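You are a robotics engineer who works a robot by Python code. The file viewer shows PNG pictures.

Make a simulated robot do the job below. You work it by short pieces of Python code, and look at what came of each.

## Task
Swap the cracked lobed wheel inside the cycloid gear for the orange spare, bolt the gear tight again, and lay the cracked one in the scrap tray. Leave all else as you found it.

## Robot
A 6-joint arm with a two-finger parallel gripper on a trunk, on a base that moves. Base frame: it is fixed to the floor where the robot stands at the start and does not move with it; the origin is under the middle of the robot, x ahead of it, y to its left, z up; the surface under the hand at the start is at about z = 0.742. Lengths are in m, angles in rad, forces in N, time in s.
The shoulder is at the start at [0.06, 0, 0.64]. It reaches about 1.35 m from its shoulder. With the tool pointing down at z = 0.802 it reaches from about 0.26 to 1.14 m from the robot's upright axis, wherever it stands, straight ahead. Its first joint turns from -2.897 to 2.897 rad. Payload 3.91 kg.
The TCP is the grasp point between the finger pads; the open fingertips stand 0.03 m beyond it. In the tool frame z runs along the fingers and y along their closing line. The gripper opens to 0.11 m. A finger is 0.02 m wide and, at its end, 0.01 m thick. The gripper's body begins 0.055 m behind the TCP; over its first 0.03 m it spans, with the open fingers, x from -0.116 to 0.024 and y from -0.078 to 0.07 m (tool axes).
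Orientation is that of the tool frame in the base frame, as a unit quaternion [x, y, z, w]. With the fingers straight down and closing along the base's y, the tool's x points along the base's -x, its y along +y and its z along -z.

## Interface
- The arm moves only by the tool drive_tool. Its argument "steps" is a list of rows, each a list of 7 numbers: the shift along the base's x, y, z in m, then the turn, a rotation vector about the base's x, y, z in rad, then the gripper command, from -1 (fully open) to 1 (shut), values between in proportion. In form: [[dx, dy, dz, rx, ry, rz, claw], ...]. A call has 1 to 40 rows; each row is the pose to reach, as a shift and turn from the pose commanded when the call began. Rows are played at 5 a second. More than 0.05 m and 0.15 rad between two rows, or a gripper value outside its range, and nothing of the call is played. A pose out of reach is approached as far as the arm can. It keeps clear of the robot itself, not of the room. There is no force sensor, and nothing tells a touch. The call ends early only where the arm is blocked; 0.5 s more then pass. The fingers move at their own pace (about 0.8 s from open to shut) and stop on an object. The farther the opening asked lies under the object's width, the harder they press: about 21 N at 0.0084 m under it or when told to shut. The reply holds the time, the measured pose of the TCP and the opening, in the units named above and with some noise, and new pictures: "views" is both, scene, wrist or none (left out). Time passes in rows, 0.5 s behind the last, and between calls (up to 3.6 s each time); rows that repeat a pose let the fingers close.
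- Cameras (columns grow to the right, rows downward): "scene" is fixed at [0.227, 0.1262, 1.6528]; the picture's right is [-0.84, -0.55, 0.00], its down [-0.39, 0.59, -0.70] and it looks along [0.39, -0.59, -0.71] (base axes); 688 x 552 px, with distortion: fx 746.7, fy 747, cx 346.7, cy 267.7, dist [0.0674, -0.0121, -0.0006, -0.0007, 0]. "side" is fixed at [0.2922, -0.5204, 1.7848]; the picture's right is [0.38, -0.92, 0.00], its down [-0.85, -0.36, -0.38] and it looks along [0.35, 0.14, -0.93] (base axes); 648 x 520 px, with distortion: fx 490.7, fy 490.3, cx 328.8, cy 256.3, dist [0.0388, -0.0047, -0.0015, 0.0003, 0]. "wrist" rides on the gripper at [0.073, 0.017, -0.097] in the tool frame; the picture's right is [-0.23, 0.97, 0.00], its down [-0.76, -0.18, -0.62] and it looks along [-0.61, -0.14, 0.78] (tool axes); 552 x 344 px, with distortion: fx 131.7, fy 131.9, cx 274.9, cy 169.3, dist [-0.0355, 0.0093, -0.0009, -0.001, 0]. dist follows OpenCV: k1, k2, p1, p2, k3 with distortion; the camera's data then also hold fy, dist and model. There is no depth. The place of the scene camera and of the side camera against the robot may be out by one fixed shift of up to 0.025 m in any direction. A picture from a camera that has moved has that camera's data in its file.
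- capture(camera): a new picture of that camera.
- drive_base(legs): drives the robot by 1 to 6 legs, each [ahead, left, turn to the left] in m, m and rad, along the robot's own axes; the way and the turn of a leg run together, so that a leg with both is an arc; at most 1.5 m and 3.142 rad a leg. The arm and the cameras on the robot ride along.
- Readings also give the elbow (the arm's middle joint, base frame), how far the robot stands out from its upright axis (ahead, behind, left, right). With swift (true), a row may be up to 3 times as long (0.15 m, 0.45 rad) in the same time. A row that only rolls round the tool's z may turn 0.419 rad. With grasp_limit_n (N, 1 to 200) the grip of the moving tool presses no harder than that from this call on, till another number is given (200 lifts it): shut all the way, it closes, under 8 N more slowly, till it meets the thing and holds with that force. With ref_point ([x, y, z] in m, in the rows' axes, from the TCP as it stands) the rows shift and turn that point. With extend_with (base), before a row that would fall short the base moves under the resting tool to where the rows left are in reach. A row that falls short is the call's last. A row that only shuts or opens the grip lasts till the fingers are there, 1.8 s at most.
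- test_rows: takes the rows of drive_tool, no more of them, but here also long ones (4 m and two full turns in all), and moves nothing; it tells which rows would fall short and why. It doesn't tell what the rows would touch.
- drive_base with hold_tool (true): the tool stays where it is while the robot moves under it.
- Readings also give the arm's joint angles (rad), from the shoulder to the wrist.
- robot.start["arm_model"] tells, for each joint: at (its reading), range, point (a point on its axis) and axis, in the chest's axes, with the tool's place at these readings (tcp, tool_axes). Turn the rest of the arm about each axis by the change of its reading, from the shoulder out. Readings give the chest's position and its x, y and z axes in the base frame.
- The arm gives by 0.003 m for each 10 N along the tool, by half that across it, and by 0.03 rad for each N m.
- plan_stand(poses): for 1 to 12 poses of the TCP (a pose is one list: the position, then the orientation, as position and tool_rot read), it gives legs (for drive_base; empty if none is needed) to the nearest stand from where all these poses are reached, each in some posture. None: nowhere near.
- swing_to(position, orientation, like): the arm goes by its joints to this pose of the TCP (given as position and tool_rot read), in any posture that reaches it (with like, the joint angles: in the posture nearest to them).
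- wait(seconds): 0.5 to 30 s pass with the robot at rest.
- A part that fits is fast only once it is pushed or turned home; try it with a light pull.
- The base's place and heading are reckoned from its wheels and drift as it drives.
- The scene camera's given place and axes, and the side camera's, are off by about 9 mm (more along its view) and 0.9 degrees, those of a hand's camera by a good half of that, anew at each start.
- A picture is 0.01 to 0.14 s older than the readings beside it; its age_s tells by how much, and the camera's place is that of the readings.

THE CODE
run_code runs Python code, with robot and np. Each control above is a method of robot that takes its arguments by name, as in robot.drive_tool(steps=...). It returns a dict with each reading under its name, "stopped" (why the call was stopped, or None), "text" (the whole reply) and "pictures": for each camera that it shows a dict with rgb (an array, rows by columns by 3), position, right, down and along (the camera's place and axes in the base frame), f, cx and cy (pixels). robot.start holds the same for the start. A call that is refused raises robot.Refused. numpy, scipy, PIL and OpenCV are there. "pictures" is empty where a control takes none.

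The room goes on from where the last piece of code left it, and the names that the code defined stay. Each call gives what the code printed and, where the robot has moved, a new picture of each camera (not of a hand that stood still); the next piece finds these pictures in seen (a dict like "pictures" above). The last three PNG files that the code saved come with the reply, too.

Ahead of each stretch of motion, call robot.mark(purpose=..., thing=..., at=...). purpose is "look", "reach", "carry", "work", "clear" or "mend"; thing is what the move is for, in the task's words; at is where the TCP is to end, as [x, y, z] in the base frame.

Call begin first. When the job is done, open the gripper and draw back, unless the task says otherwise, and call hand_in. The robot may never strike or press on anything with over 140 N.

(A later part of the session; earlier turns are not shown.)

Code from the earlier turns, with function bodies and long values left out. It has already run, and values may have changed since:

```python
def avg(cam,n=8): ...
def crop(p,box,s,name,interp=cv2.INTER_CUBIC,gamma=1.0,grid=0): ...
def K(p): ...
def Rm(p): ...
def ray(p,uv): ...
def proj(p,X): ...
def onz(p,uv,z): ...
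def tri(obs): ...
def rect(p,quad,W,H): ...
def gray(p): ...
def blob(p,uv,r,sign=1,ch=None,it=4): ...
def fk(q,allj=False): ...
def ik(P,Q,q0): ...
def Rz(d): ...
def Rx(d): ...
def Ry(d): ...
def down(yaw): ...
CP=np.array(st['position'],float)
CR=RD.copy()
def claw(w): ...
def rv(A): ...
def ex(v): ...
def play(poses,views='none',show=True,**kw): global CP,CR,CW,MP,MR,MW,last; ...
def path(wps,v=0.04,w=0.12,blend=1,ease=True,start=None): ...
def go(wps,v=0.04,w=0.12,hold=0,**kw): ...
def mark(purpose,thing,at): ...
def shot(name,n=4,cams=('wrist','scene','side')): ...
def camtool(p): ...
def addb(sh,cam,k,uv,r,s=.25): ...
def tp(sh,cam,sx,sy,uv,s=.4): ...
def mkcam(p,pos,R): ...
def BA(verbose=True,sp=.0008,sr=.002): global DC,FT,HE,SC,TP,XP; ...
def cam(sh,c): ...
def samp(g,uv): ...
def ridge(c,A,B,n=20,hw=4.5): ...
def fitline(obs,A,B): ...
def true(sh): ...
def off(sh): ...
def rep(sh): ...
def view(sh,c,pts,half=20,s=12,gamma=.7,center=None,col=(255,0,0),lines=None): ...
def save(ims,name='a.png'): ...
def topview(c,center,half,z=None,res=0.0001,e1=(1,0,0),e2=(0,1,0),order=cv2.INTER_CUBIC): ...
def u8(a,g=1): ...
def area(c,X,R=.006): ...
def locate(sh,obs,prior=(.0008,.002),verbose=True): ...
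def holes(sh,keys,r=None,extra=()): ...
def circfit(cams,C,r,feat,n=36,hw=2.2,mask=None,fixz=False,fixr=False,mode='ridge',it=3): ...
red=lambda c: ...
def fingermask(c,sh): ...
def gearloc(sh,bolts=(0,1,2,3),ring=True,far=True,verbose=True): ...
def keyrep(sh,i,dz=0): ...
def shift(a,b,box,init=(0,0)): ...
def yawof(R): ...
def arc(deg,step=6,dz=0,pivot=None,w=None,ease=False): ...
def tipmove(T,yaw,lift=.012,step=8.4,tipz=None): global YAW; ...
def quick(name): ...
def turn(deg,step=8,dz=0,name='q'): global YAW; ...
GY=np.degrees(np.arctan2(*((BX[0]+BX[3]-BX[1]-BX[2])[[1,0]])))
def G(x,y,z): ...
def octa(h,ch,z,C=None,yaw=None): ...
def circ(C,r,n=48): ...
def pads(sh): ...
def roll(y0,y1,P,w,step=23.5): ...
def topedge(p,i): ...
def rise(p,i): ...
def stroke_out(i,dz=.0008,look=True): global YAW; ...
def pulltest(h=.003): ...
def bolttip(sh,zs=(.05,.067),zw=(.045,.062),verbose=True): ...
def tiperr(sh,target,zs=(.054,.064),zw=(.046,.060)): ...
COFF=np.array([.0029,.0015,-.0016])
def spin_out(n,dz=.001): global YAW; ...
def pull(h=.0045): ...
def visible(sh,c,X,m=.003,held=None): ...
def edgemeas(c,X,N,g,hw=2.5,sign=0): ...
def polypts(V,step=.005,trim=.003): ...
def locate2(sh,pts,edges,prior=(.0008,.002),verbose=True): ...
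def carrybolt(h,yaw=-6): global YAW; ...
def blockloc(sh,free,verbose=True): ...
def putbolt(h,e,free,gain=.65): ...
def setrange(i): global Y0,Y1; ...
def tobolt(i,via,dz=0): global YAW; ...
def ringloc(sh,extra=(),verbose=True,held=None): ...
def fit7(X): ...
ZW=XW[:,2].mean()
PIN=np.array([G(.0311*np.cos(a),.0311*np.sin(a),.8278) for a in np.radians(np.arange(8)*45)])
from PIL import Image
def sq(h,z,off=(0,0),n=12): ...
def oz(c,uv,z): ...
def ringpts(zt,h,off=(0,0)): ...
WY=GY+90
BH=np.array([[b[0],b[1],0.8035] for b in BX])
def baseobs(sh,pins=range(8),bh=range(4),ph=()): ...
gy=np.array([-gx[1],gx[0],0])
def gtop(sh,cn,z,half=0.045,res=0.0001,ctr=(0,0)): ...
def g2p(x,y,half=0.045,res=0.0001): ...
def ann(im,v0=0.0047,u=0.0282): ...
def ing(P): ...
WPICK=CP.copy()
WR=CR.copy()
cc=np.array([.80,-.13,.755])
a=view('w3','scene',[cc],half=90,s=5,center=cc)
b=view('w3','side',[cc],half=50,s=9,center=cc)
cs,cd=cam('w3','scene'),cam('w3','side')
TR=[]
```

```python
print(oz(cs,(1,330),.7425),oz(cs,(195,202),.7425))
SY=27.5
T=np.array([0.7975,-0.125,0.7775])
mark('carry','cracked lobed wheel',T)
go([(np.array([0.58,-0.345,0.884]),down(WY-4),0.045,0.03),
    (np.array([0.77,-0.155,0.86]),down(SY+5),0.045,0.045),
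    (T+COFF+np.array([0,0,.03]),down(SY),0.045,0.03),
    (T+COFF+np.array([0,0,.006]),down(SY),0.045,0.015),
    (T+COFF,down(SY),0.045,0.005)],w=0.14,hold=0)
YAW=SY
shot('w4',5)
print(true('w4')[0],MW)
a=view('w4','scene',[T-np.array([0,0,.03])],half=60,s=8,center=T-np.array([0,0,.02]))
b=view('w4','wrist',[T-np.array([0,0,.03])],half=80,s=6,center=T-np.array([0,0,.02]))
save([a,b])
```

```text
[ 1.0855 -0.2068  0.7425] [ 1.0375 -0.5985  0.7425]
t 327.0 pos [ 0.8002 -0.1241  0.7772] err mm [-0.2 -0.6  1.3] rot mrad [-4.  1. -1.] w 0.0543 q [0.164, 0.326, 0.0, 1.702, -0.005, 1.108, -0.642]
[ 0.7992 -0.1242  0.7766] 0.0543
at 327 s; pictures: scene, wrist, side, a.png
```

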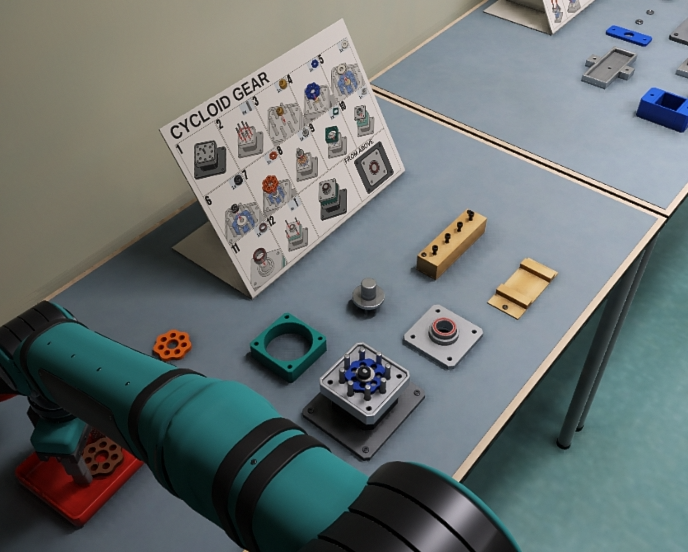

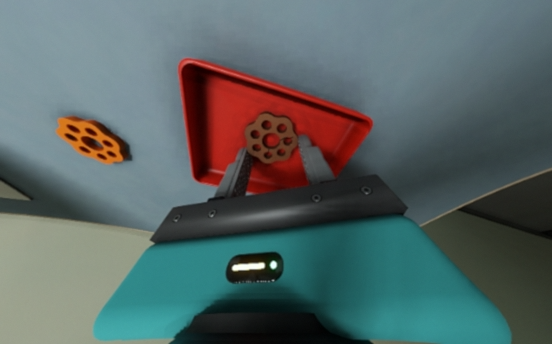

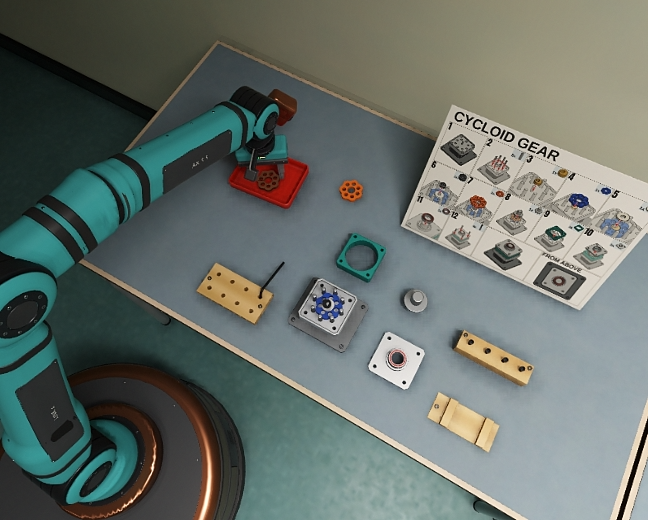

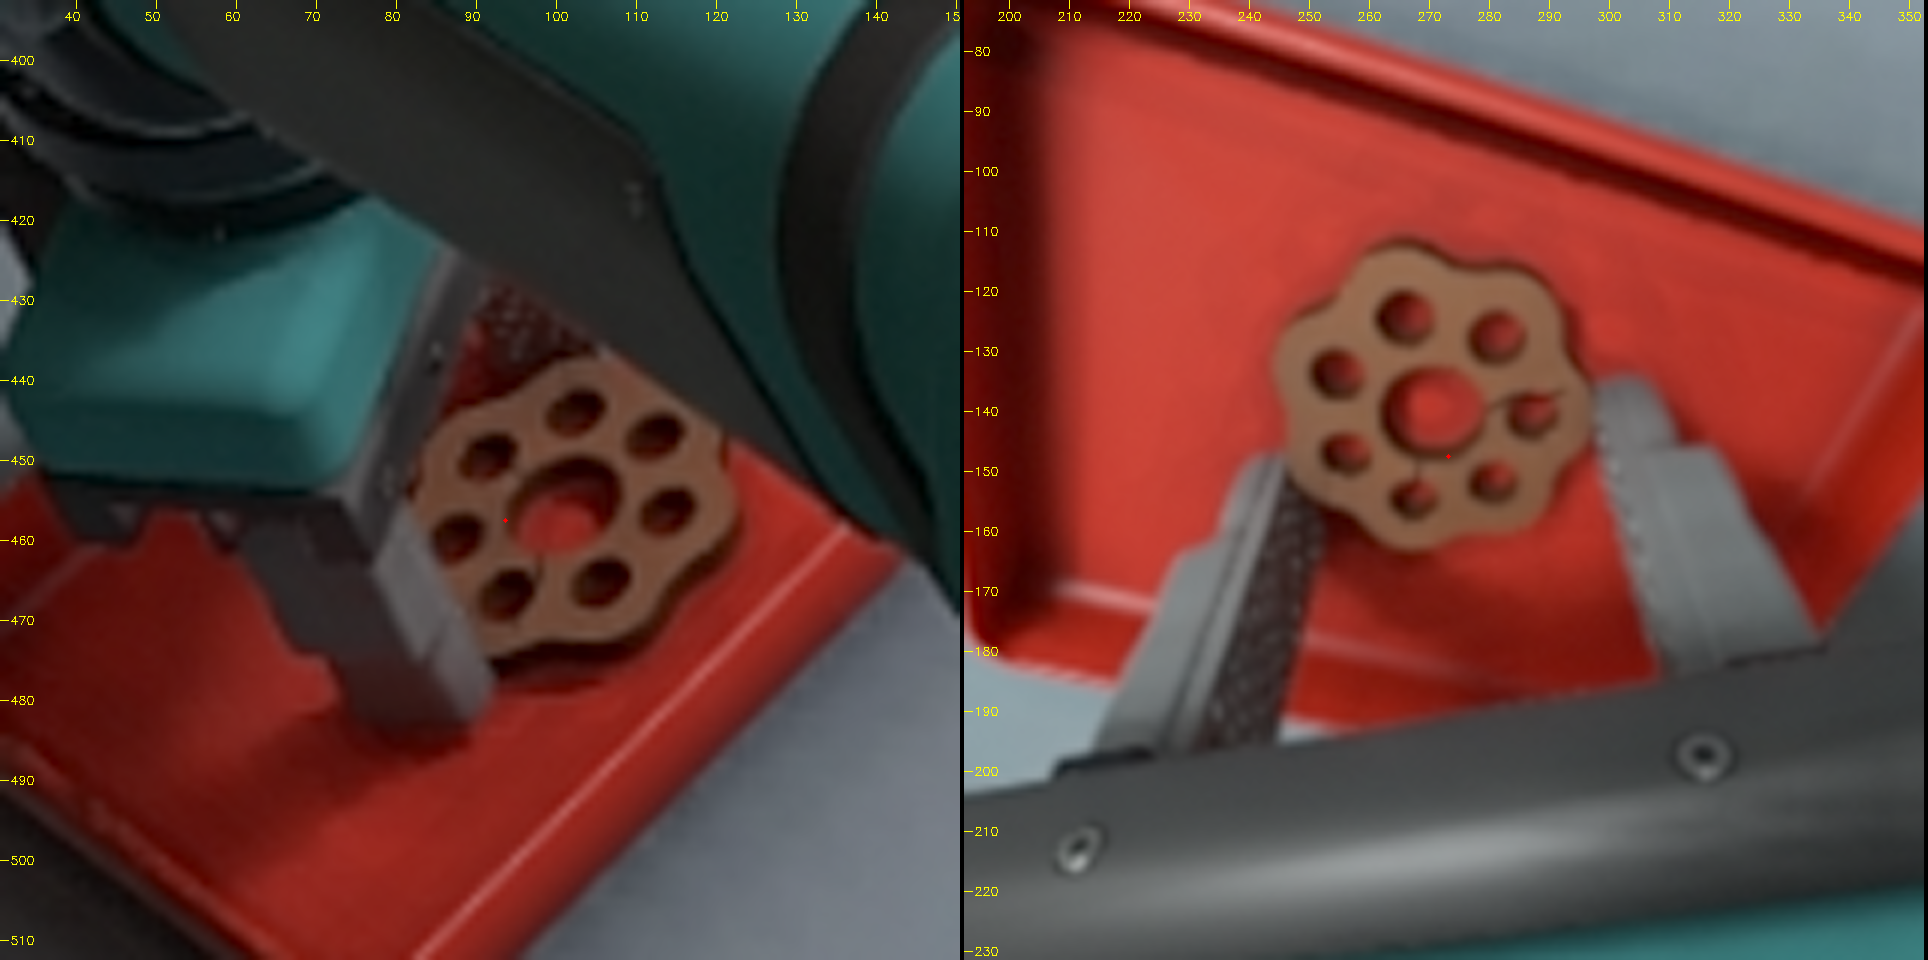

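```python
from scipy.optimize import least_squares
from scipy.ndimage import map_coordinates, gaussian_filter
WS=dict(e=0.0016,d=0.0044,rh=0.0174,hr=0.0045,br=0.009)
def wheelmodel(ws=None,n=140):
    ws=ws or WS
    t=np.linspace(0,2*np.pi,n,endpoint=False); R_=0.0311; e=ws['e']
    x=R_*np.cos(t)+e*np.cos(8*t); y=R_*np.sin(t)+e*np.sin(8*t)
    dx=-R_*np.sin(t)-8*e*np.sin(8*t); dy=R_*np.cos(t)+8*e*np.cos(8*t); L=np.hypot(dx,dy)
    N=np.c_[dy/L,-dx/L]; P=np.c_[x,y]-ws['d']*N
    Ps=[P];Ns=[N];kind=[np.zeros(n)]
    a=np.linspace(0,2*np.pi,16,endpoint=False); U=np.c_[np.cos(a),np.sin(a)]
    for k in range(7):
        cc=ws['rh']*np.array([np.cos(2*np.pi*k/7),np.sin(2*np.pi*k/7)])
        Ps.append(cc+ws['hr']*U); Ns.append(-U); kind.append(np.ones(16))
    a=np.linspace(0,2*np.pi,28,endpoint=False); U=np.c_[np.cos(a),np.sin(a)]
    Ps.append(ws['br']*U); Ns.append(-U); kind.append(2*np.ones(28))
    return np.vstack(Ps),np.vstack(Ns),np.concatenate(kind)
def wplace(p,P2,N2):
    # p: x,y,z,phase(rad),tiltx,tilty
    Rm=ex(np.array([p[4],p[5],0.]))@ex(np.array([0,0,p[3]]))
    return np.c_[P2,np.zeros(len(P2))]@Rm.T+p[:3], np.c_[N2,np.zeros(len(N2))]@Rm.T
def chroma(c):
    a=c['rgb'].astype(float); return a[...,0]-a[...,2]
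def wedges(c,X,N,g,hw=2.0):
    uv=np.reshape(proj(c,X),(-1,2)); 
    Tn=np.cross([0,0,1.],N)
    tv=np.reshape(proj(c,X+Tn*1e-4),(-1,2))-uv; tv/=np.linalg.norm(tv,axis=1)[:,None]
    nv=np.c_[tv[:,1],-tv[:,0]]
    sg=np.sign(np.sum(nv*(np.reshape(proj(c,X+N*1e-4),(-1,2))-uv),1)); nv*=sg[:,None]
    s=np.arange(-hw-.5,hw+.51,0.125)
    Q=uv[:,None,:]+nv[:,None,:]*s[None,:,None]
    V=map_coordinates(g,[Q[...,1],Q[...,0]],order=3,mode='nearest')
    D=V[:,:-8]-V[:,8:]; sm=s[4:-4]
    k=np.argmax(D,1); amp=D[np.arange(len(k)),k]
    off=np.zeros(len(k))
    for i in range(len(k)):
        w_=np.clip(D[i]-0.7*amp[i],0,None)*(np.abs(sm-sm[k[i]])<1.2); off[i]=(w_@sm)/max(w_.sum(),1e-9)
    ok=(k>0)&(k<len(sm)-1)&(amp>0.25*np.median(amp))
    return uv+nv*off[:,None],nv,ok
def wheelfit(cams,p0,free=(0,1,3),shape=False,it=3,verbose=True,g=None,sel=None):
    cams=cams if isinstance(cams,list) else [cams]
    p=np.array(p0,float); ws=dict(WS); keys=list(WS) if shape else []
    gs=[chroma(c) if g is None else g(c) for c in cams]
    for _ in range(it):
        P2,N2,kind=wheelmodel(ws); X,N=wplace(p,P2,N2)
        M=[wedges(c,X,N,g_) for c,g_ in zip(cams,gs)]
        if sel is not None: M=[(m[0],m[1],m[2]&sel(c,X,N,kind)) for m,c in zip(M,cams)]
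        def f(v):
            q=p.copy(); q[list(free)]+=v[:len(free)]; w2=dict(ws)
            for j,k in enumerate(keys): w2[k]+=v[len(free)+j]
            P2,N2,_=wheelmodel(w2); X,N=wplace(q,P2,N2)
            return np.concatenate([np.sum((np.reshape(proj(c,X),(-1,2))-m[0])*m[1],1)[m[2]] for c,m in zip(cams,M)])
        s=least_squares(f,np.zeros(len(free)+len(keys)),loss='soft_l1',f_scale=0.2,x_scale=1e-3)
        p[list(free)]+=s.x[:len(free)]
        for j,k in enumerate(keys): ws[k]+=s.x[len(free)+j]
    if verbose: print('wheel',np.round(p[:3],5),'phase',np.round(np.degrees(p[3:]),2),'n',len(s.fun),'med',np.round(np.median(np.abs(s.fun)),2), {k:round(ws[k]*1e3,2) for k in keys})
    return p,ws
p0=np.r_[G(-.0003,.0017,ZW),np.radians(GY-90),0,0]
for shn in ['w0','w1']:
    p,ws=wheelfit(cam(shn,'wrist'),p0,shape=True); print(ing(p[:3]),np.degrees(p[3])-GY)
WS=ws
p,_=wheelfit(cam('w0','scene'),p0); print(ing(p[:3]),np.degrees(p[3])-GY)
p,_=wheelfit([cam('w0','wrist'),cam('w1','wrist'),cam('w0','scene')],p0,free=(0,1,2,3)); print(ing(p[:3]),np.degrees(p[3])-GY)
X,N=wplace(p,*wheelmodel()[:2])
save([view('w1','wrist',X,half=35,s=14,center=p[:3]),view('w0','scene',X,half=28,s=17,center=p[:3])])
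```

```text
wheel [ 0.5403 -0.3911  0.8235] phase [-96.46   0.     0.  ] n 280 med 0.2 {'e': np.float64(1.28), 'd': np.float64(4.47), 'rh': np.float64(16.99), 'hr': np.float64(3.73), 'br': np.float64(8.61)}
[-0.0003  0.0013  0.8235] -90.1473198270573
wheel [ 0.5407 -0.3911  0.8235] phase [-96.59   0.     0.  ] n 274 med 0.22 {'e': np.float64(1.36), 'd': np.float64(4.31), 'rh': np.float64(17.13), 'hr': np.float64(3.9), 'br': np.float64(8.8)}
[0.0002 0.0014 0.8235] -90.27347942894747
wheel [ 0.5406 -0.3906  0.8235] phase [-96.35   0.     0.  ] n 221 med 0.17 {}
[-0.      0.0018  0.8235] -90.03799149092347
wheel [ 0.5406 -0.3909  0.8231] phase [-96.51   0.     0.  ] n 772 med 0.22 {}
[0.     0.0015 0.8231] -90.19114539244062
at 327 s; pictures: a.png
```

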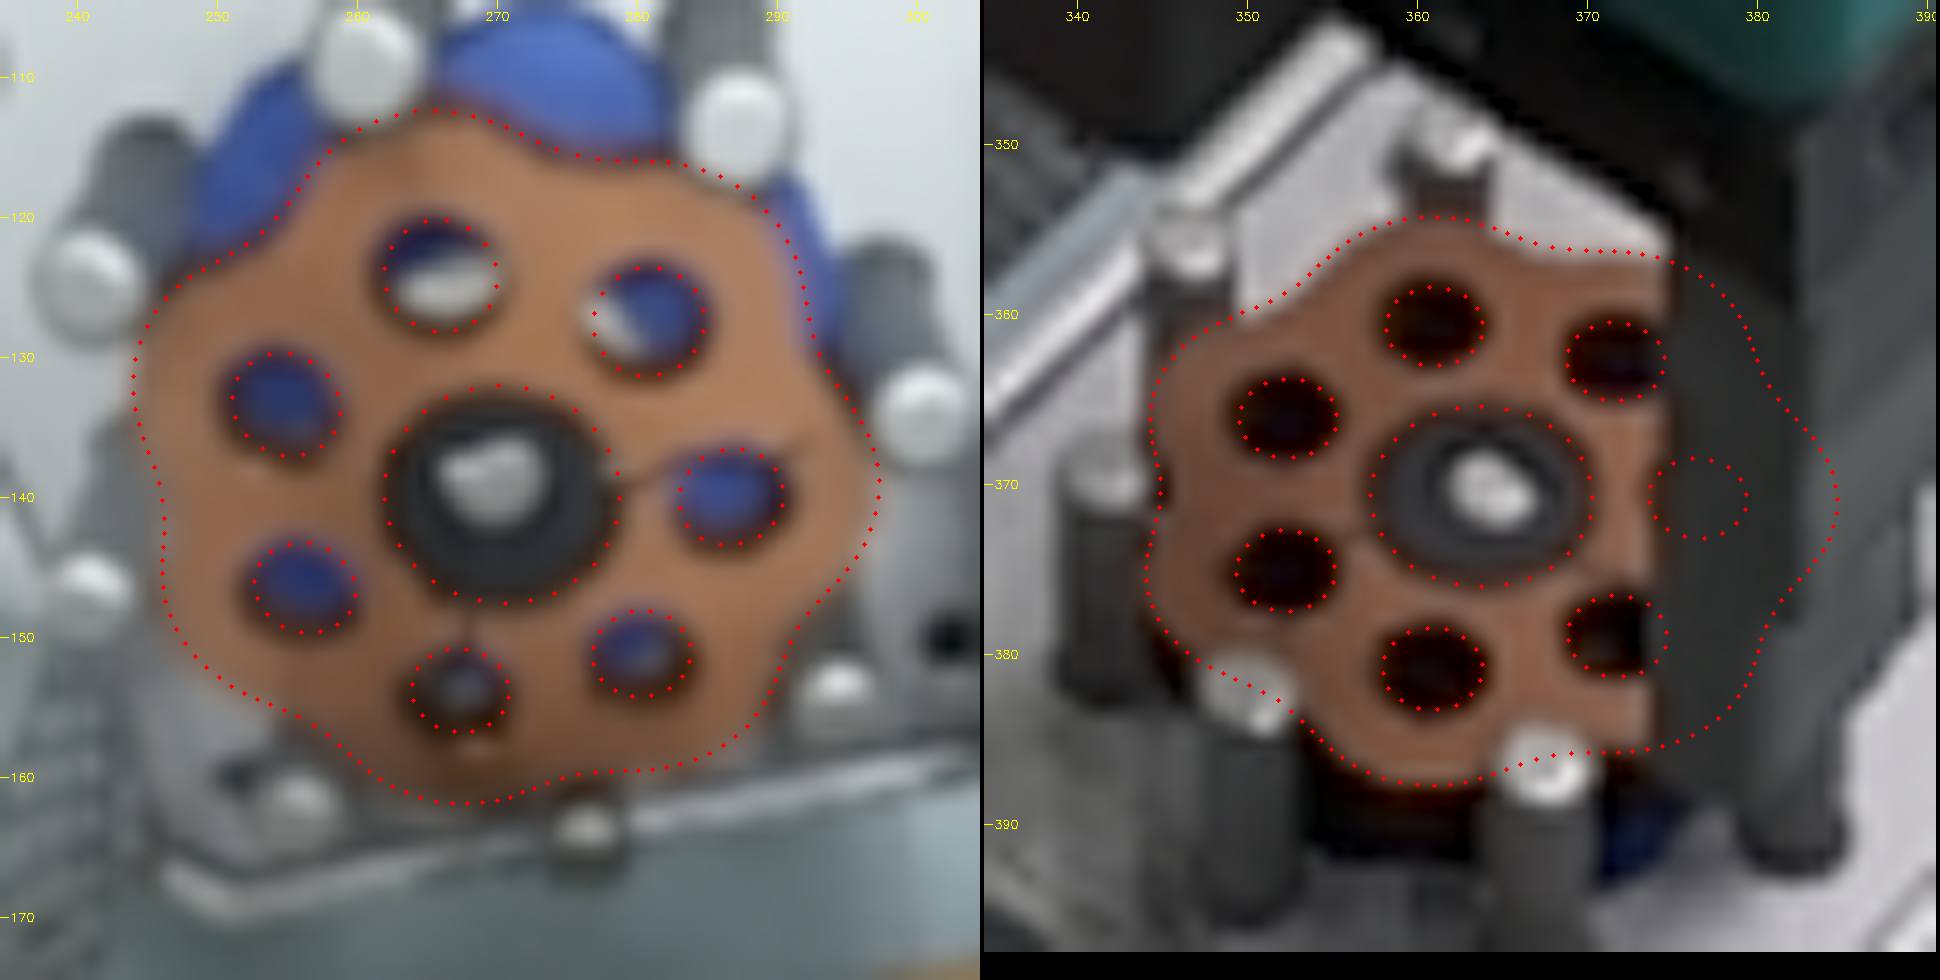

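```python
WSEAT=np.r_[G(0,0.0015,0.8232),np.radians(GY-90.1),0,0]
def inhand(sh,p):
    P,R=true(sh); t=R.T@(p[:3]-P)
    d=R.T@np.array([np.cos(p[3]),np.sin(p[3]),0])
    return np.round(t*1e3,2),np.round(np.degrees(np.arctan2(d[1],d[0])),2)
def fromhand(sh,t=(0.0134,0,0.0238),ph=0):
    P,R=true(sh); d=R@np.array([np.cos(np.radians(ph)),np.sin(np.radians(ph)),0])
    return np.r_[P+R@np.array(t),np.arctan2(d[1],d[0]),0,0]
for shn in ['w2','w3']:
    for fr in [(0,1,3),(0,1,2,3)]:
        p,_=wheelfit(cam(shn,'wrist'),fromhand(shn),free=fr,verbose=False); print(shn,inhand(shn,p))
p,_=wheelfit(cam('w4','wrist'),fromhand('w4'),free=(0,1,2,3),g=lambda c:c['rgb'][...,1].astype(float)); print(inhand('w4',p))
s0=np.r_[.8406,-.3236,.750,np.radians(1.92),0,0]
for cn in ['scene','side']:
    ps,_=wheelfit(cam('w4',cn),s0)
ps,_=wheelfit([cam('w4','scene'),cam('w4','side')],s0,free=(0,1,2,3))
X,N=wplace(ps,*wheelmodel()[:2])
save([view('w4','scene',X,half=28,s=12,center=ps[:3]),view('w4','side',X,half=20,s=17,center=ps[:3]),view('w4','wrist',X,half=45,s=7,center=ps[:3])])
```

```text
w2 (array([13.23,  0.3 , 23.8 ]), np.float64(0.27))
w2 (array([13.34,  0.34, 23.54]), np.float64(0.27))
w3 (array([13.51,  0.32, 23.8 ]), np.float64(-0.24))
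w3 (array([14.02,  0.47, 22.68]), np.float64(-0.19))
wheel [ 0.788  -0.1302  0.7529] phase [-152.64    0.      0.  ] n 274 med 0.38 {}
(array([12.76,  0.02, 23.69]), np.float64(0.13))
wheel [ 0.8406 -0.3233  0.75  ] phase [1.95 0.   0.  ] n 269 med 0.15 {}
wheel [ 0.8397 -0.3237  0.75  ] phase [1.88 0.   0.  ] n 280 med 0.24 {}
wheel [ 0.8404 -0.3234  0.7499] phase [1.92 0.   0.  ] n 554 med 0.2 {}
at 327 s; pictures: a.png
```

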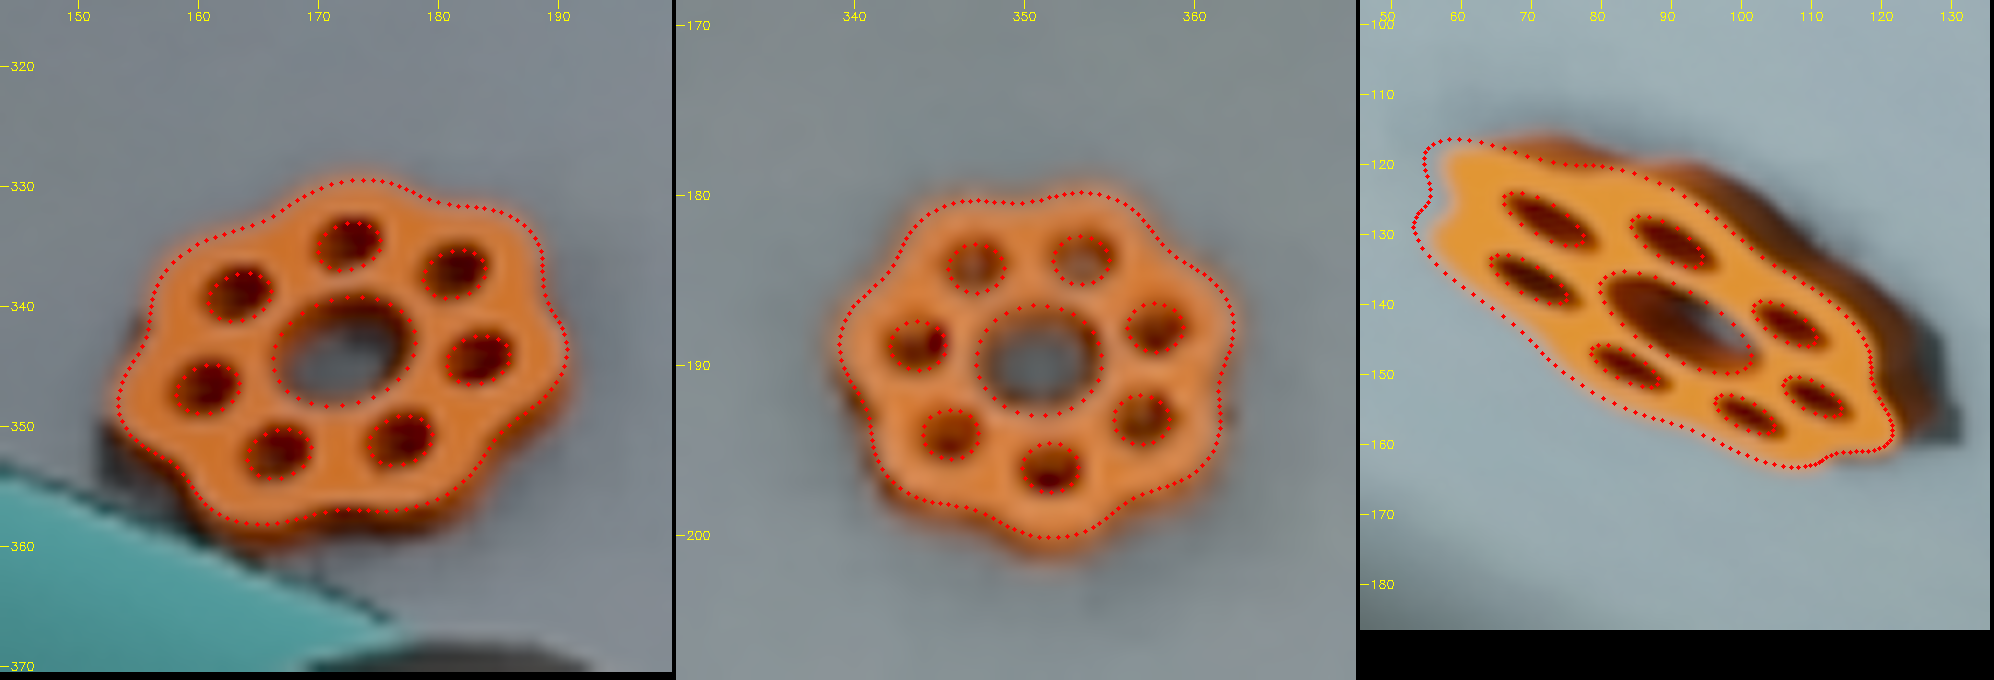

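```python
SY=27.64
WH=np.array([0.01335,0.0002,0.0237])
TS=ps[:3]-down(SY)@WH
print(TS)
mark('clear','cracked lobed wheel',CP+np.array([0,0,.035]))
play([(CP,CR,0.066)],show=False)
mark('reach','orange spare wheel',TS)
P0_=CP.copy()
go([(P0_+np.array([0,0,.032]),down(SY),0.066,0.02),
    (P0_+np.array([0.008,-.04,.042]),down(SY),0.066,0.04),
    (TS+COFF+np.array([-0.005,0.035,.040]),down(SY),0.066,0.04),
    (TS+COFF+np.array([0,0,.016]),down(SY),0.066,0.015)],hold=1)
YAW=SY
shot('s0',5)
p,_=wheelfit(cam('s0','wrist'),ps,free=(0,1,3)); print(inhand('s0',p))
p2,_=wheelfit(cam('s0','wrist'),ps,free=(0,1,2,3)); print(inhand('s0',p2))
X,N=wplace(p,*wheelmodel()[:2])
save([view('s0','wrist',X,half=45,s=10,center=ps[:3])])
```

```text
[ 0.8523 -0.3174  0.7736]
t 330.1 pos [ 0.8526 -0.3169  0.7883] err mm [-2.6 -1.   0.3] rot mrad [ 1.  2. -4.] w 0.0665 q [0.38, 0.49, 0.0, 1.428, 0.0, 1.22, -0.86]
wheel [ 0.8374 -0.3207  0.7499] phase [17.34  0.    0.  ] n 142 med 0.66 {}
(array([-207.56, -455.96,  307.61]), np.float64(162.7))
wheel [ 0.8041 -0.2669  0.7986] phase [18.21  0.    0.  ] n 149 med 0.7 {}
(array([-174.11, -402.16,  258.91]), np.float64(161.83))
at 330 s; pictures: scene, wrist, side, a.png
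```

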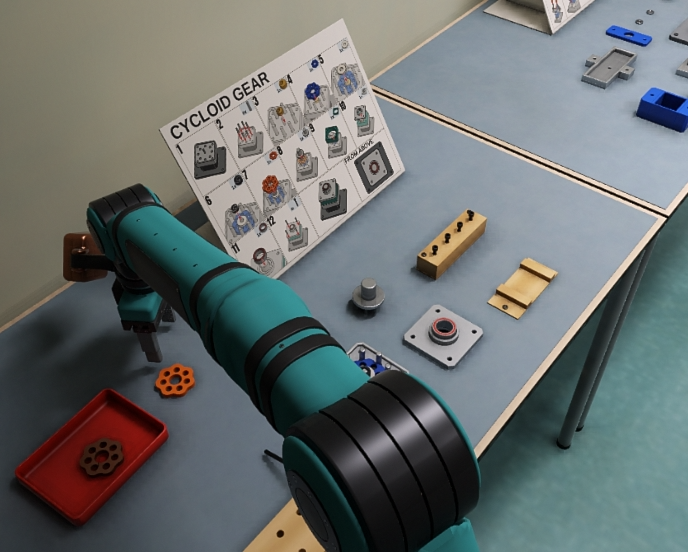

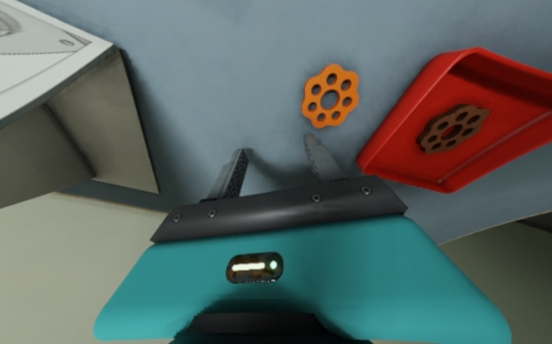

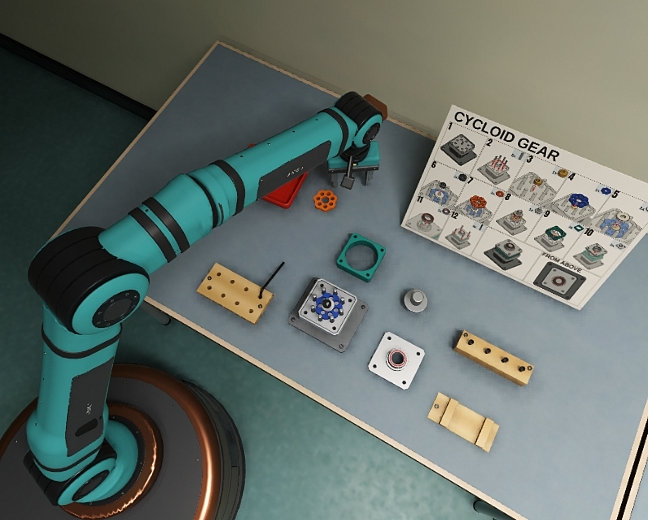

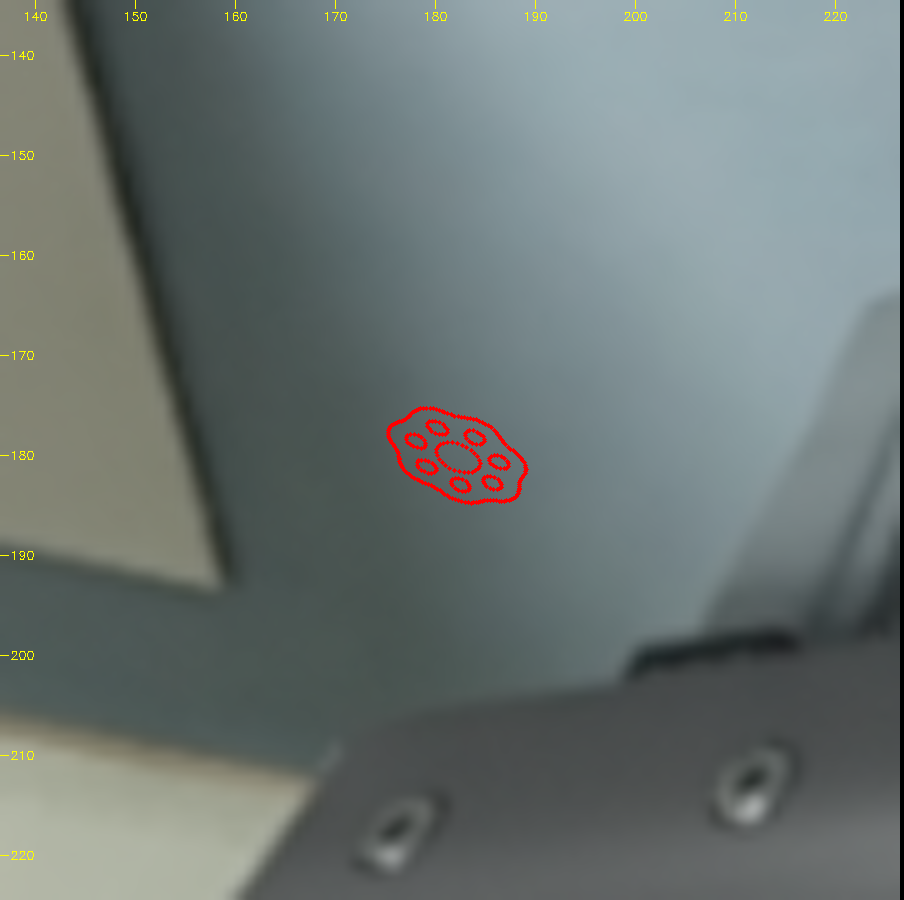

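```python
TP.pop('s0',None)
_shot=shot
def shot(name,*a,**k):
    TP.pop(name,None); return _shot(name,*a,**k)
print(true('s0')[0])
c=cam('s0','scene'); X0=oz(c,(175.5,379),.75); print(X0)
best=None
for ph in np.arange(0,51.4,6):
    pp=np.r_[X0,np.radians(ph),0,0]
    X,N=wplace(pp,*wheelmodel()[:2]); g=chroma(c)
    ui=np.reshape(proj(c,X-N*.001),(-1,2)); uo=np.reshape(proj(c,X+N*.001),(-1,2))
    sc=np.mean(map_coordinates(g,[ui[:,1],ui[:,0]],order=1)-map_coordinates(g,[uo[:,1],uo[:,0]],order=1))
    if best is None or sc>best[0]: best=(sc,pp)
s1=best[1]
for cn in ['scene','side','wrist']:
    wheelfit(cam('s0',cn),s1,it=4)
ps,_=wheelfit([cam('s0','scene'),cam('s0','side')],s1,free=(0,1,2,3),it=4)
X,N=wplace(ps,*wheelmodel()[:2])
save([view('s0','scene',X,half=28,s=12,center=ps[:3]),view('s0','side',X,half=20,s=17,center=ps[:3]),view('s0','wrist',X,half=45,s=7,center=ps[:3])])
ims=[]
for cn in ['side','scene']:
    d=np.abs(cam('s0',cn)['rgb'].astype(float)-cam('w4',cn)['rgb'].astype(float)).max(2)
    ims.append(np.repeat(np.clip(d*4,0,255)[:520,:648,None],3,2).astype(np.uint8))
Image.fromarray(np.hstack(ims)).save('d.png')
```

```text
[ 0.8534 -0.3188  0.7898]
[ 0.7916 -0.2772  0.75  ]
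wheel [ 0.7922 -0.2767  0.75  ] phase [48.66  0.    0.  ] n 273 med 0.16 {}
wheel [ 0.7914 -0.2771  0.75  ] phase [48.47  0.    0.  ] n 280 med 0.23 {}
wheel [ 0.7925 -0.2777  0.75  ] phase [48.63  0.    0.  ] n 280 med 0.32 {}
wheel [ 0.7922 -0.2768  0.7498] phase [48.6  0.   0. ] n 555 med 0.18 {}
at 330 s; pictures: a.png, d.png
```

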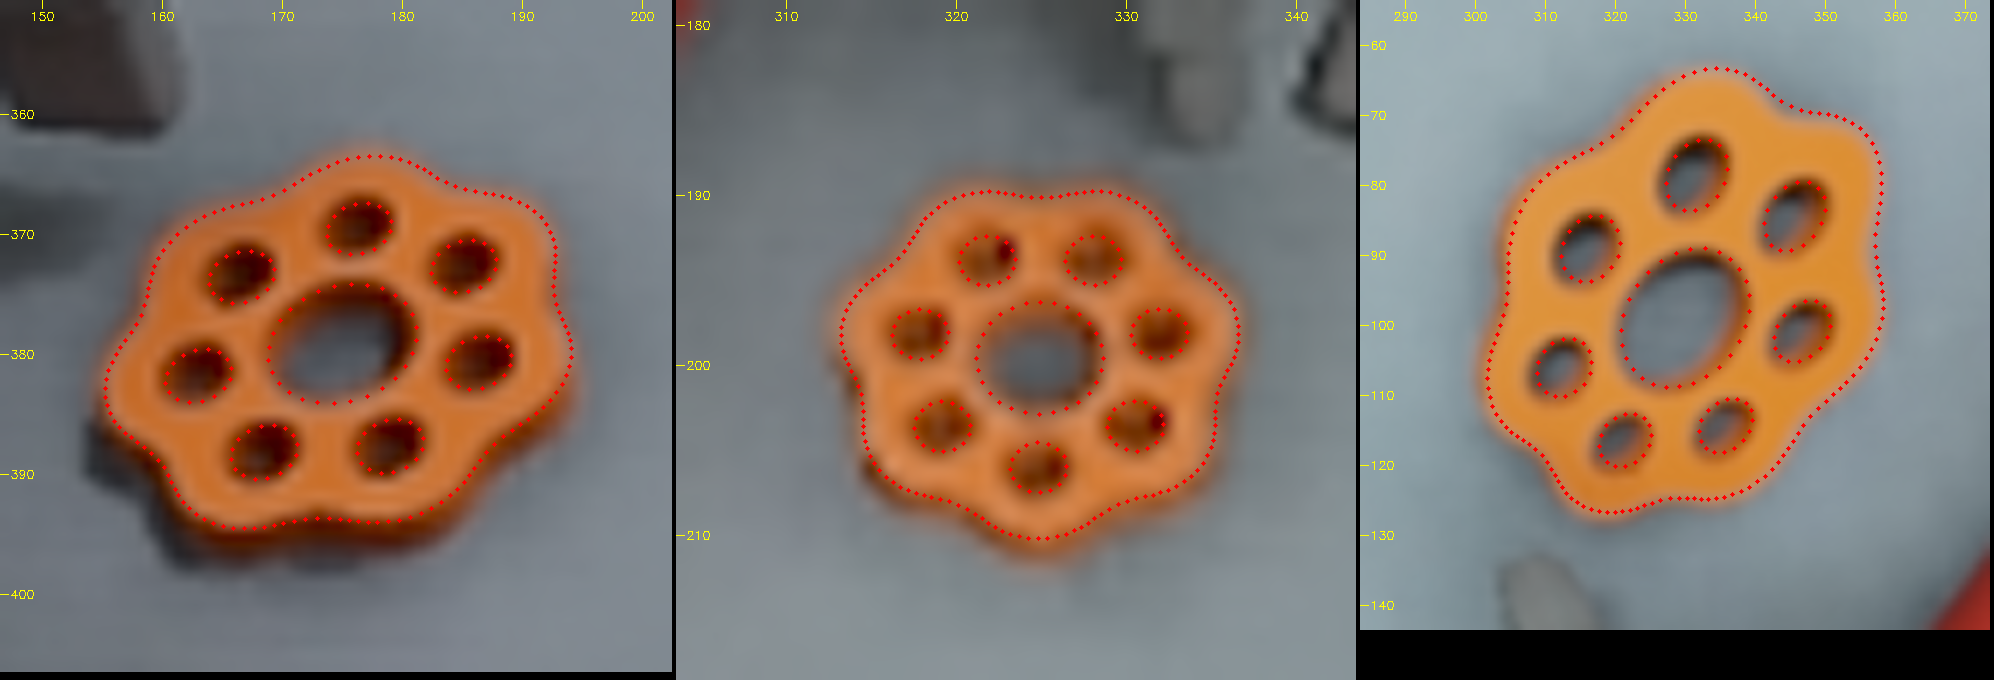

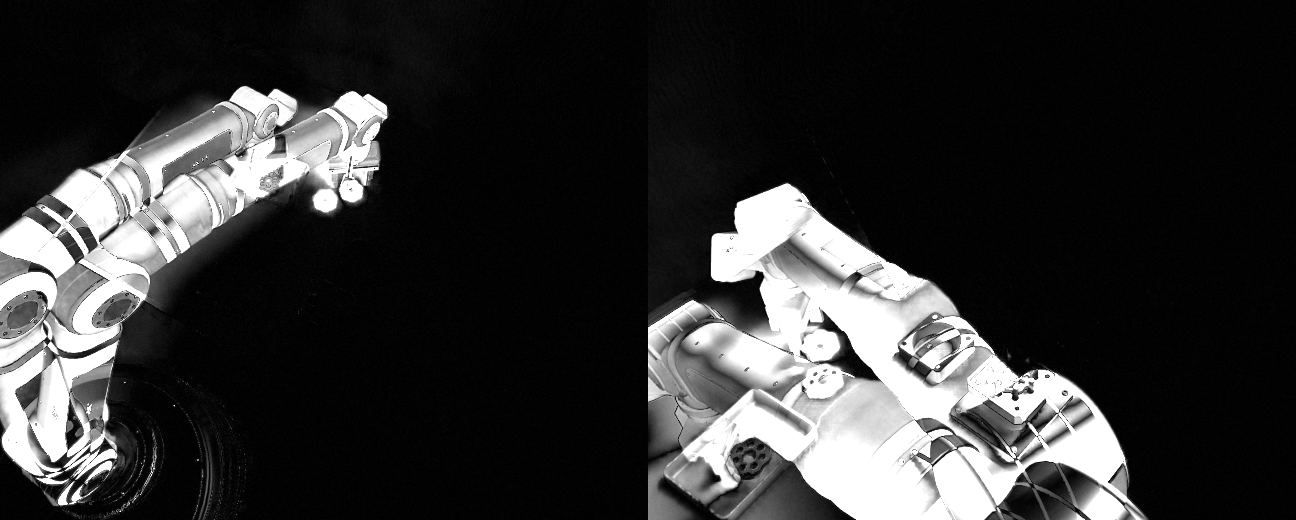

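```python
SY=np.degrees(ps[3])+3*360/7-180; print(SY)
TS=ps[:3]-down(SY)@WH; print(TS)
mark('reach','orange spare wheel',TS)
off=CP-true('s0')[0]; print(off)
OFFS=np.array([0.0018,0.002,-0.0016])
go([(0.5*(CP+TS+OFFS)+np.array([0,0,.011]),down(25),0.066,0.025),(TS+OFFS+np.array([0,0,.013]),down(SY),0.066,0.02)],hold=1)
YAW=SY
shot('s1',5)
p,_=wheelfit(cam('s1','wrist'),ps,free=(0,1,3)); print(inhand('s1',p))
p2,_=wheelfit(cam('s1','wrist'),ps,free=(0,1,2,3)); print(inhand('s1',p2))
X,N=wplace(p,*wheelmodel()[:2])
save([view('s1','wrist',X,half=45,s=10,center=ps[:3])])
```

```text
22.8860342124772
[ 0.8045 -0.2718  0.7735]
[ 0.0018  0.0029 -0.0018]
t 331.5 pos [ 0.8041 -0.2703  0.7844] err mm [-2.2 -0.5 -0.5] rot mrad [-1.  4. -3.] w 0.0665 q [0.349, 0.389, 0.0, 1.593, 0.0, 1.157, -0.745]
wheel [ 0.7914 -0.2769  0.7498] phase [48.35  0.    0.  ] n 280 med 0.23 {}
(array([12.92, -1.01, 35.09]), np.float64(154.33))
wheel [ 0.7914 -0.2769  0.7499] phase [48.35  0.    0.  ] n 280 med 0.22 {}
(array([12.96, -1.  , 34.99]), np.float64(154.32))
at 331 s; pictures: scene, wrist, side, a.png
```

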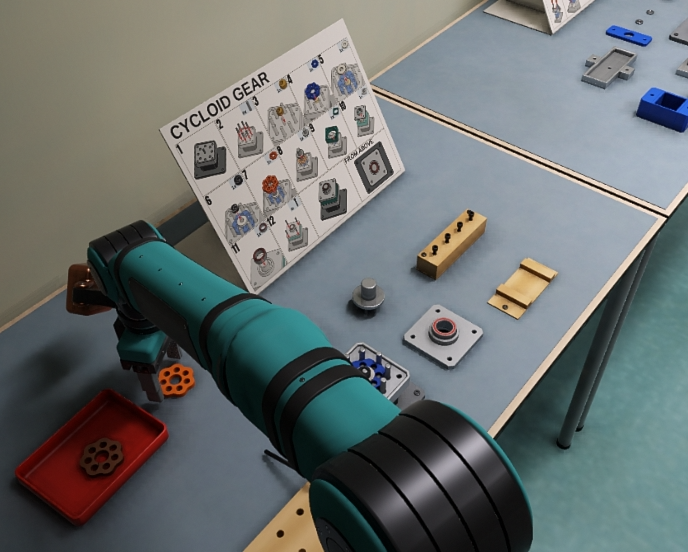

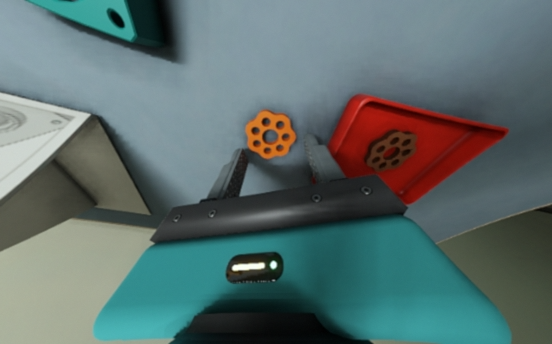

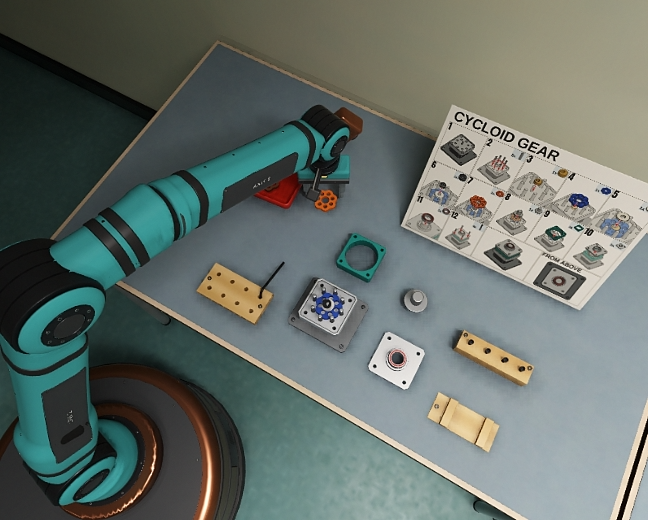

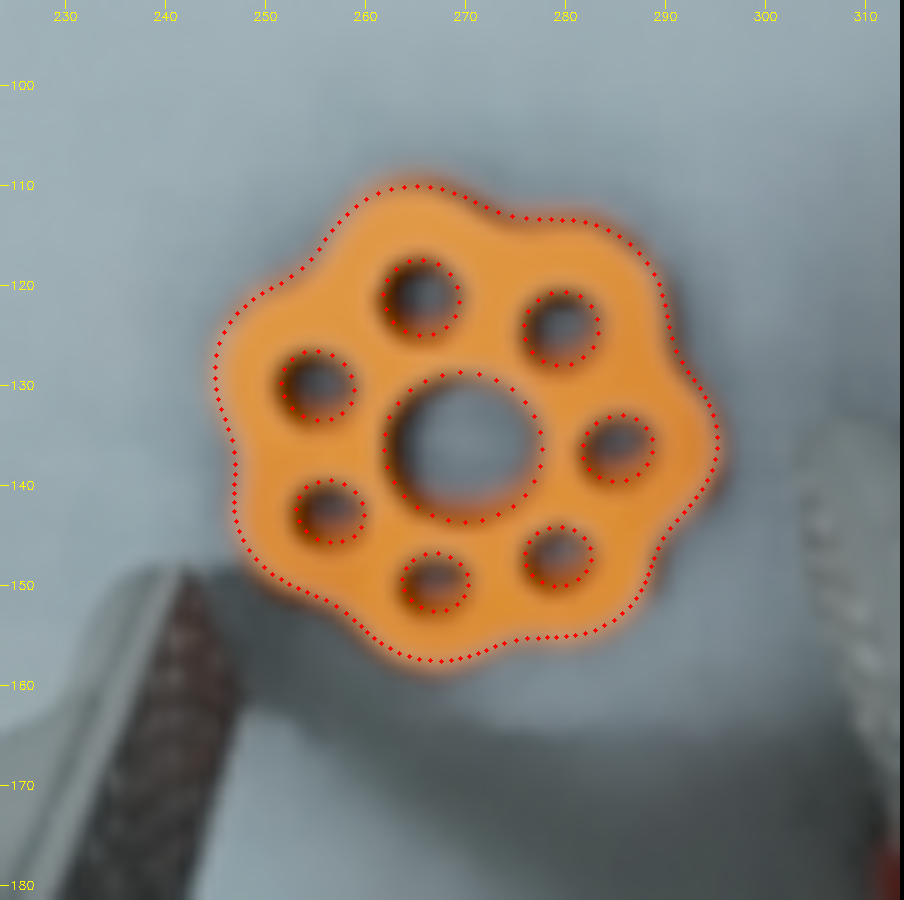

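```python
d=CR@np.array([-0.0003,-0.0010,0.0112])
P1=CP+d
go([(P1,CR,0.062)],v=0.005,hold=1)
shot('s2',3)
p,_=wheelfit(cam('s2','wrist'),fromhand('s2'),free=(0,1,2,3)); print(inhand('s2',p))
t,ph=inhand('s2',p)
if abs(t[0]-13.2)<0.8 and abs(t[1]-0.2)<0.9 and abs(t[2]-23.7)<1.0:
    play([(CP,CR,0.045)])
    shot('s3',5)
    p,_=wheelfit(cam('s3','wrist'),fromhand('s3'),free=(0,1,2,3)); print(inhand('s3',p),MW)
    X,N=wplace(p,*wheelmodel()[:2])
    save([view('s3','wrist',X,half=45,s=10,center=p[:3])])
```

```text
t 332.6 pos [ 0.8053 -0.2716  0.7745] err mm [-1.7 -1.   0.8] rot mrad [ 1.  6. -3.] w 0.0623 q [0.349, 0.398, 0.0, 1.599, 0.002, 1.145, -0.747]
wheel [ 0.7911 -0.2764  0.7499] phase [-157.27    0.      0.  ] n 269 med 0.24 {}
(array([13.86,  0.68, 24.61]), np.float64(-0.02))
t 333.2 pos [ 0.8053 -0.2714  0.7742] err mm [-1.7 -0.8  0.5] rot mrad [-4.  1. -1.] w 0.0543 q [0.349, 0.396, 0.0, 1.6, -0.003, 1.14, -0.744]
wheel [ 0.7915 -0.2765  0.7507] phase [-157.16    0.      0.  ] n 270 med 0.27 {}
(array([13.96,  0.42, 23.59]), np.float64(-0.17)) 0.0543
at 333 s; pictures: scene, wrist, side, a.png
```

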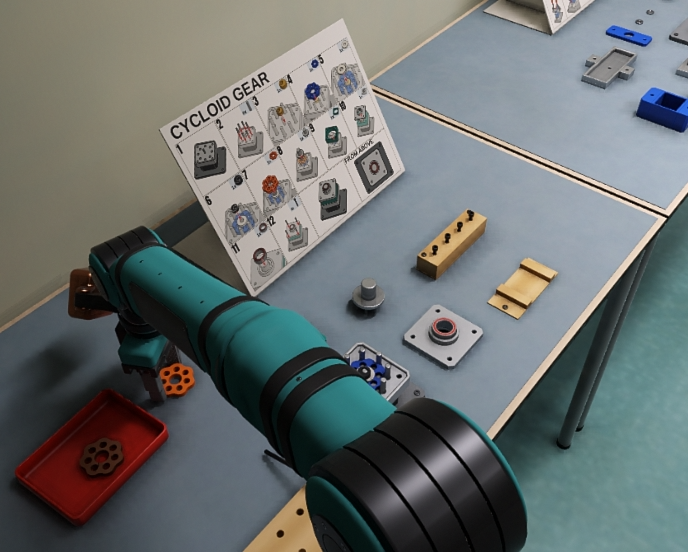

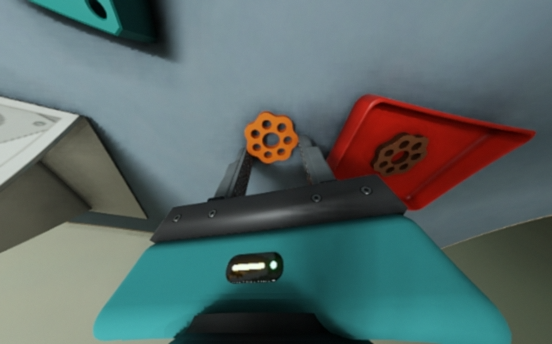

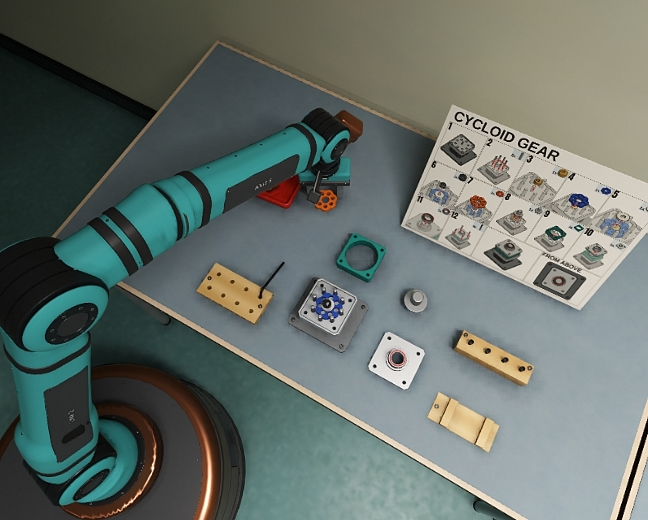

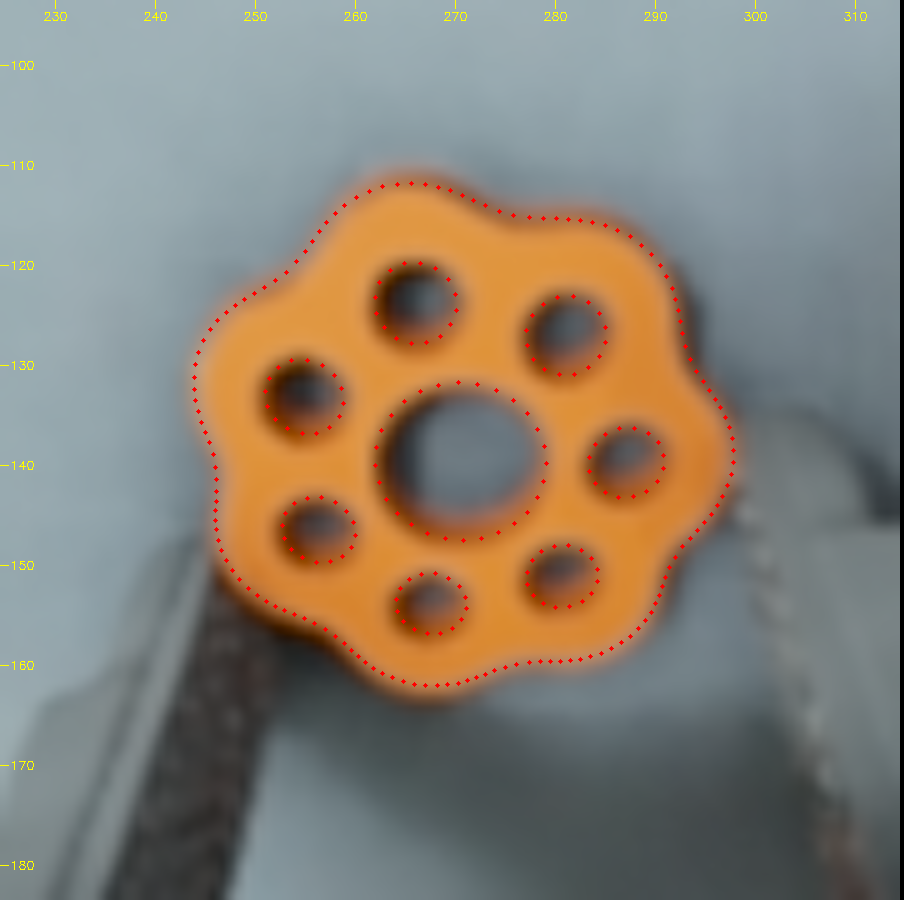

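```python
mark('carry','orange spare wheel',WPICK-COFF)
P0_=CP.copy()
A=WPICK+gy*0.0005+np.array([0,0,.019])
go([(P0_+np.array([0,0,.02]),CR,0.045,0.015),
    (P0_+np.array([-.04,-.015,.08]),down(SY+12),0.045,0.04),
    (A+np.array([0.045,0.015,.016]),down(WY-5),0.045,0.045),
    (A+np.array([0,0,.008]),WR,0.045,0.02),
    (A,WR,0.045,0.008)],w=0.14,hold=1)
YAW=WY
shot('s4',6)
def baseloc(sh,pins=(4,5,6),bh=(0,1),verbose=True):
    # robust: coarse by normalised match against w3, then blobs
    for it in range(2):
        c=cam(sh,'wrist'); obs=[]
        for i in bh:
            uv=np.ravel(proj(c,BH[i])); d=np.linalg.norm(BH[i]-c['position'])
            obs.append((BH[i],np.ravel(blob(c,uv,0.003*c['f']/d,-1))[:2],0.3))
        if it==1:
          for i in pins:
            uv=np.ravel(proj(c,PIN[i])); d=np.linalg.norm(PIN[i]-c['position'])
            b=np.ravel(blob(c,uv,0.0036*c['f']/d,1,it=2))[:2]
            if np.linalg.norm(b-uv)<0.8: obs.append((PIN[i],b,0.3))
        TP.pop(sh,None); locate(sh,obs,verbose=verbose and it==1)
for shn in ['w2','w3','s4']:
    baseloc(shn); p,_=wheelfit(cam(shn,'wrist'),fromhand(shn),free=(0,1,3),verbose=False)
    print(shn,'tcp',np.round(ing(true(shn)[0])*1e3,2),'wheel',np.round(ing(p[:3])*1e3,2),np.round(np.degrees(p[3])-GY,2),inhand(shn,p))
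a=view('s4','scene',list(PIN),half=50,s=10,center=G(0,0,.83))
b=view('s4','wrist',list(PIN)+list(BH),half=60,s=8,center=G(0,0,.84))
save([a,b])
```

```text
t 336.4 pos [ 0.5431 -0.3763  0.8663] err mm [-1.6 -1.2  2.2] rot mrad [ 4.  1. -6.] w 0.0543 q [0.663, 0.063, 0.0, 1.88, 0.003, 1.199, -2.121]
locate [-1.1  0.7  1.4 -0.1  0.4 -1.9] res [[-0.5, -0.3], [3.0, 0.6]]
w2 tcp [ -1.42  17.32 848.98] wheel [ -1.74   4.12 825.17] -90.44 (array([13.23,  0.3 , 23.8 ]), np.float64(0.28))
locate [-0.6  1.1  0.9  0.1  0.4 -1.8] res [[-0.5, -0.4], [2.9, 1.4]]
w3 tcp [ -1.18  16.79 872.7 ] wheel [ -1.57   3.37 848.85] -89.86 (array([13.51,  0.33, 23.8 ]), np.float64(-0.23))
locate [ 0.7 -0.9 -1.  -0.1 -0.4  1.9] res [[0.5, 0.5], [-2.6, -2.5]]
s4 tcp [  1.54  14.01 864.84] wheel [  0.89   0.04 841.  ] -90.07 (array([14.04,  0.58, 23.8 ]), np.float64(-0.09))
at 336 s; pictures: scene, wrist, side, a.png
```

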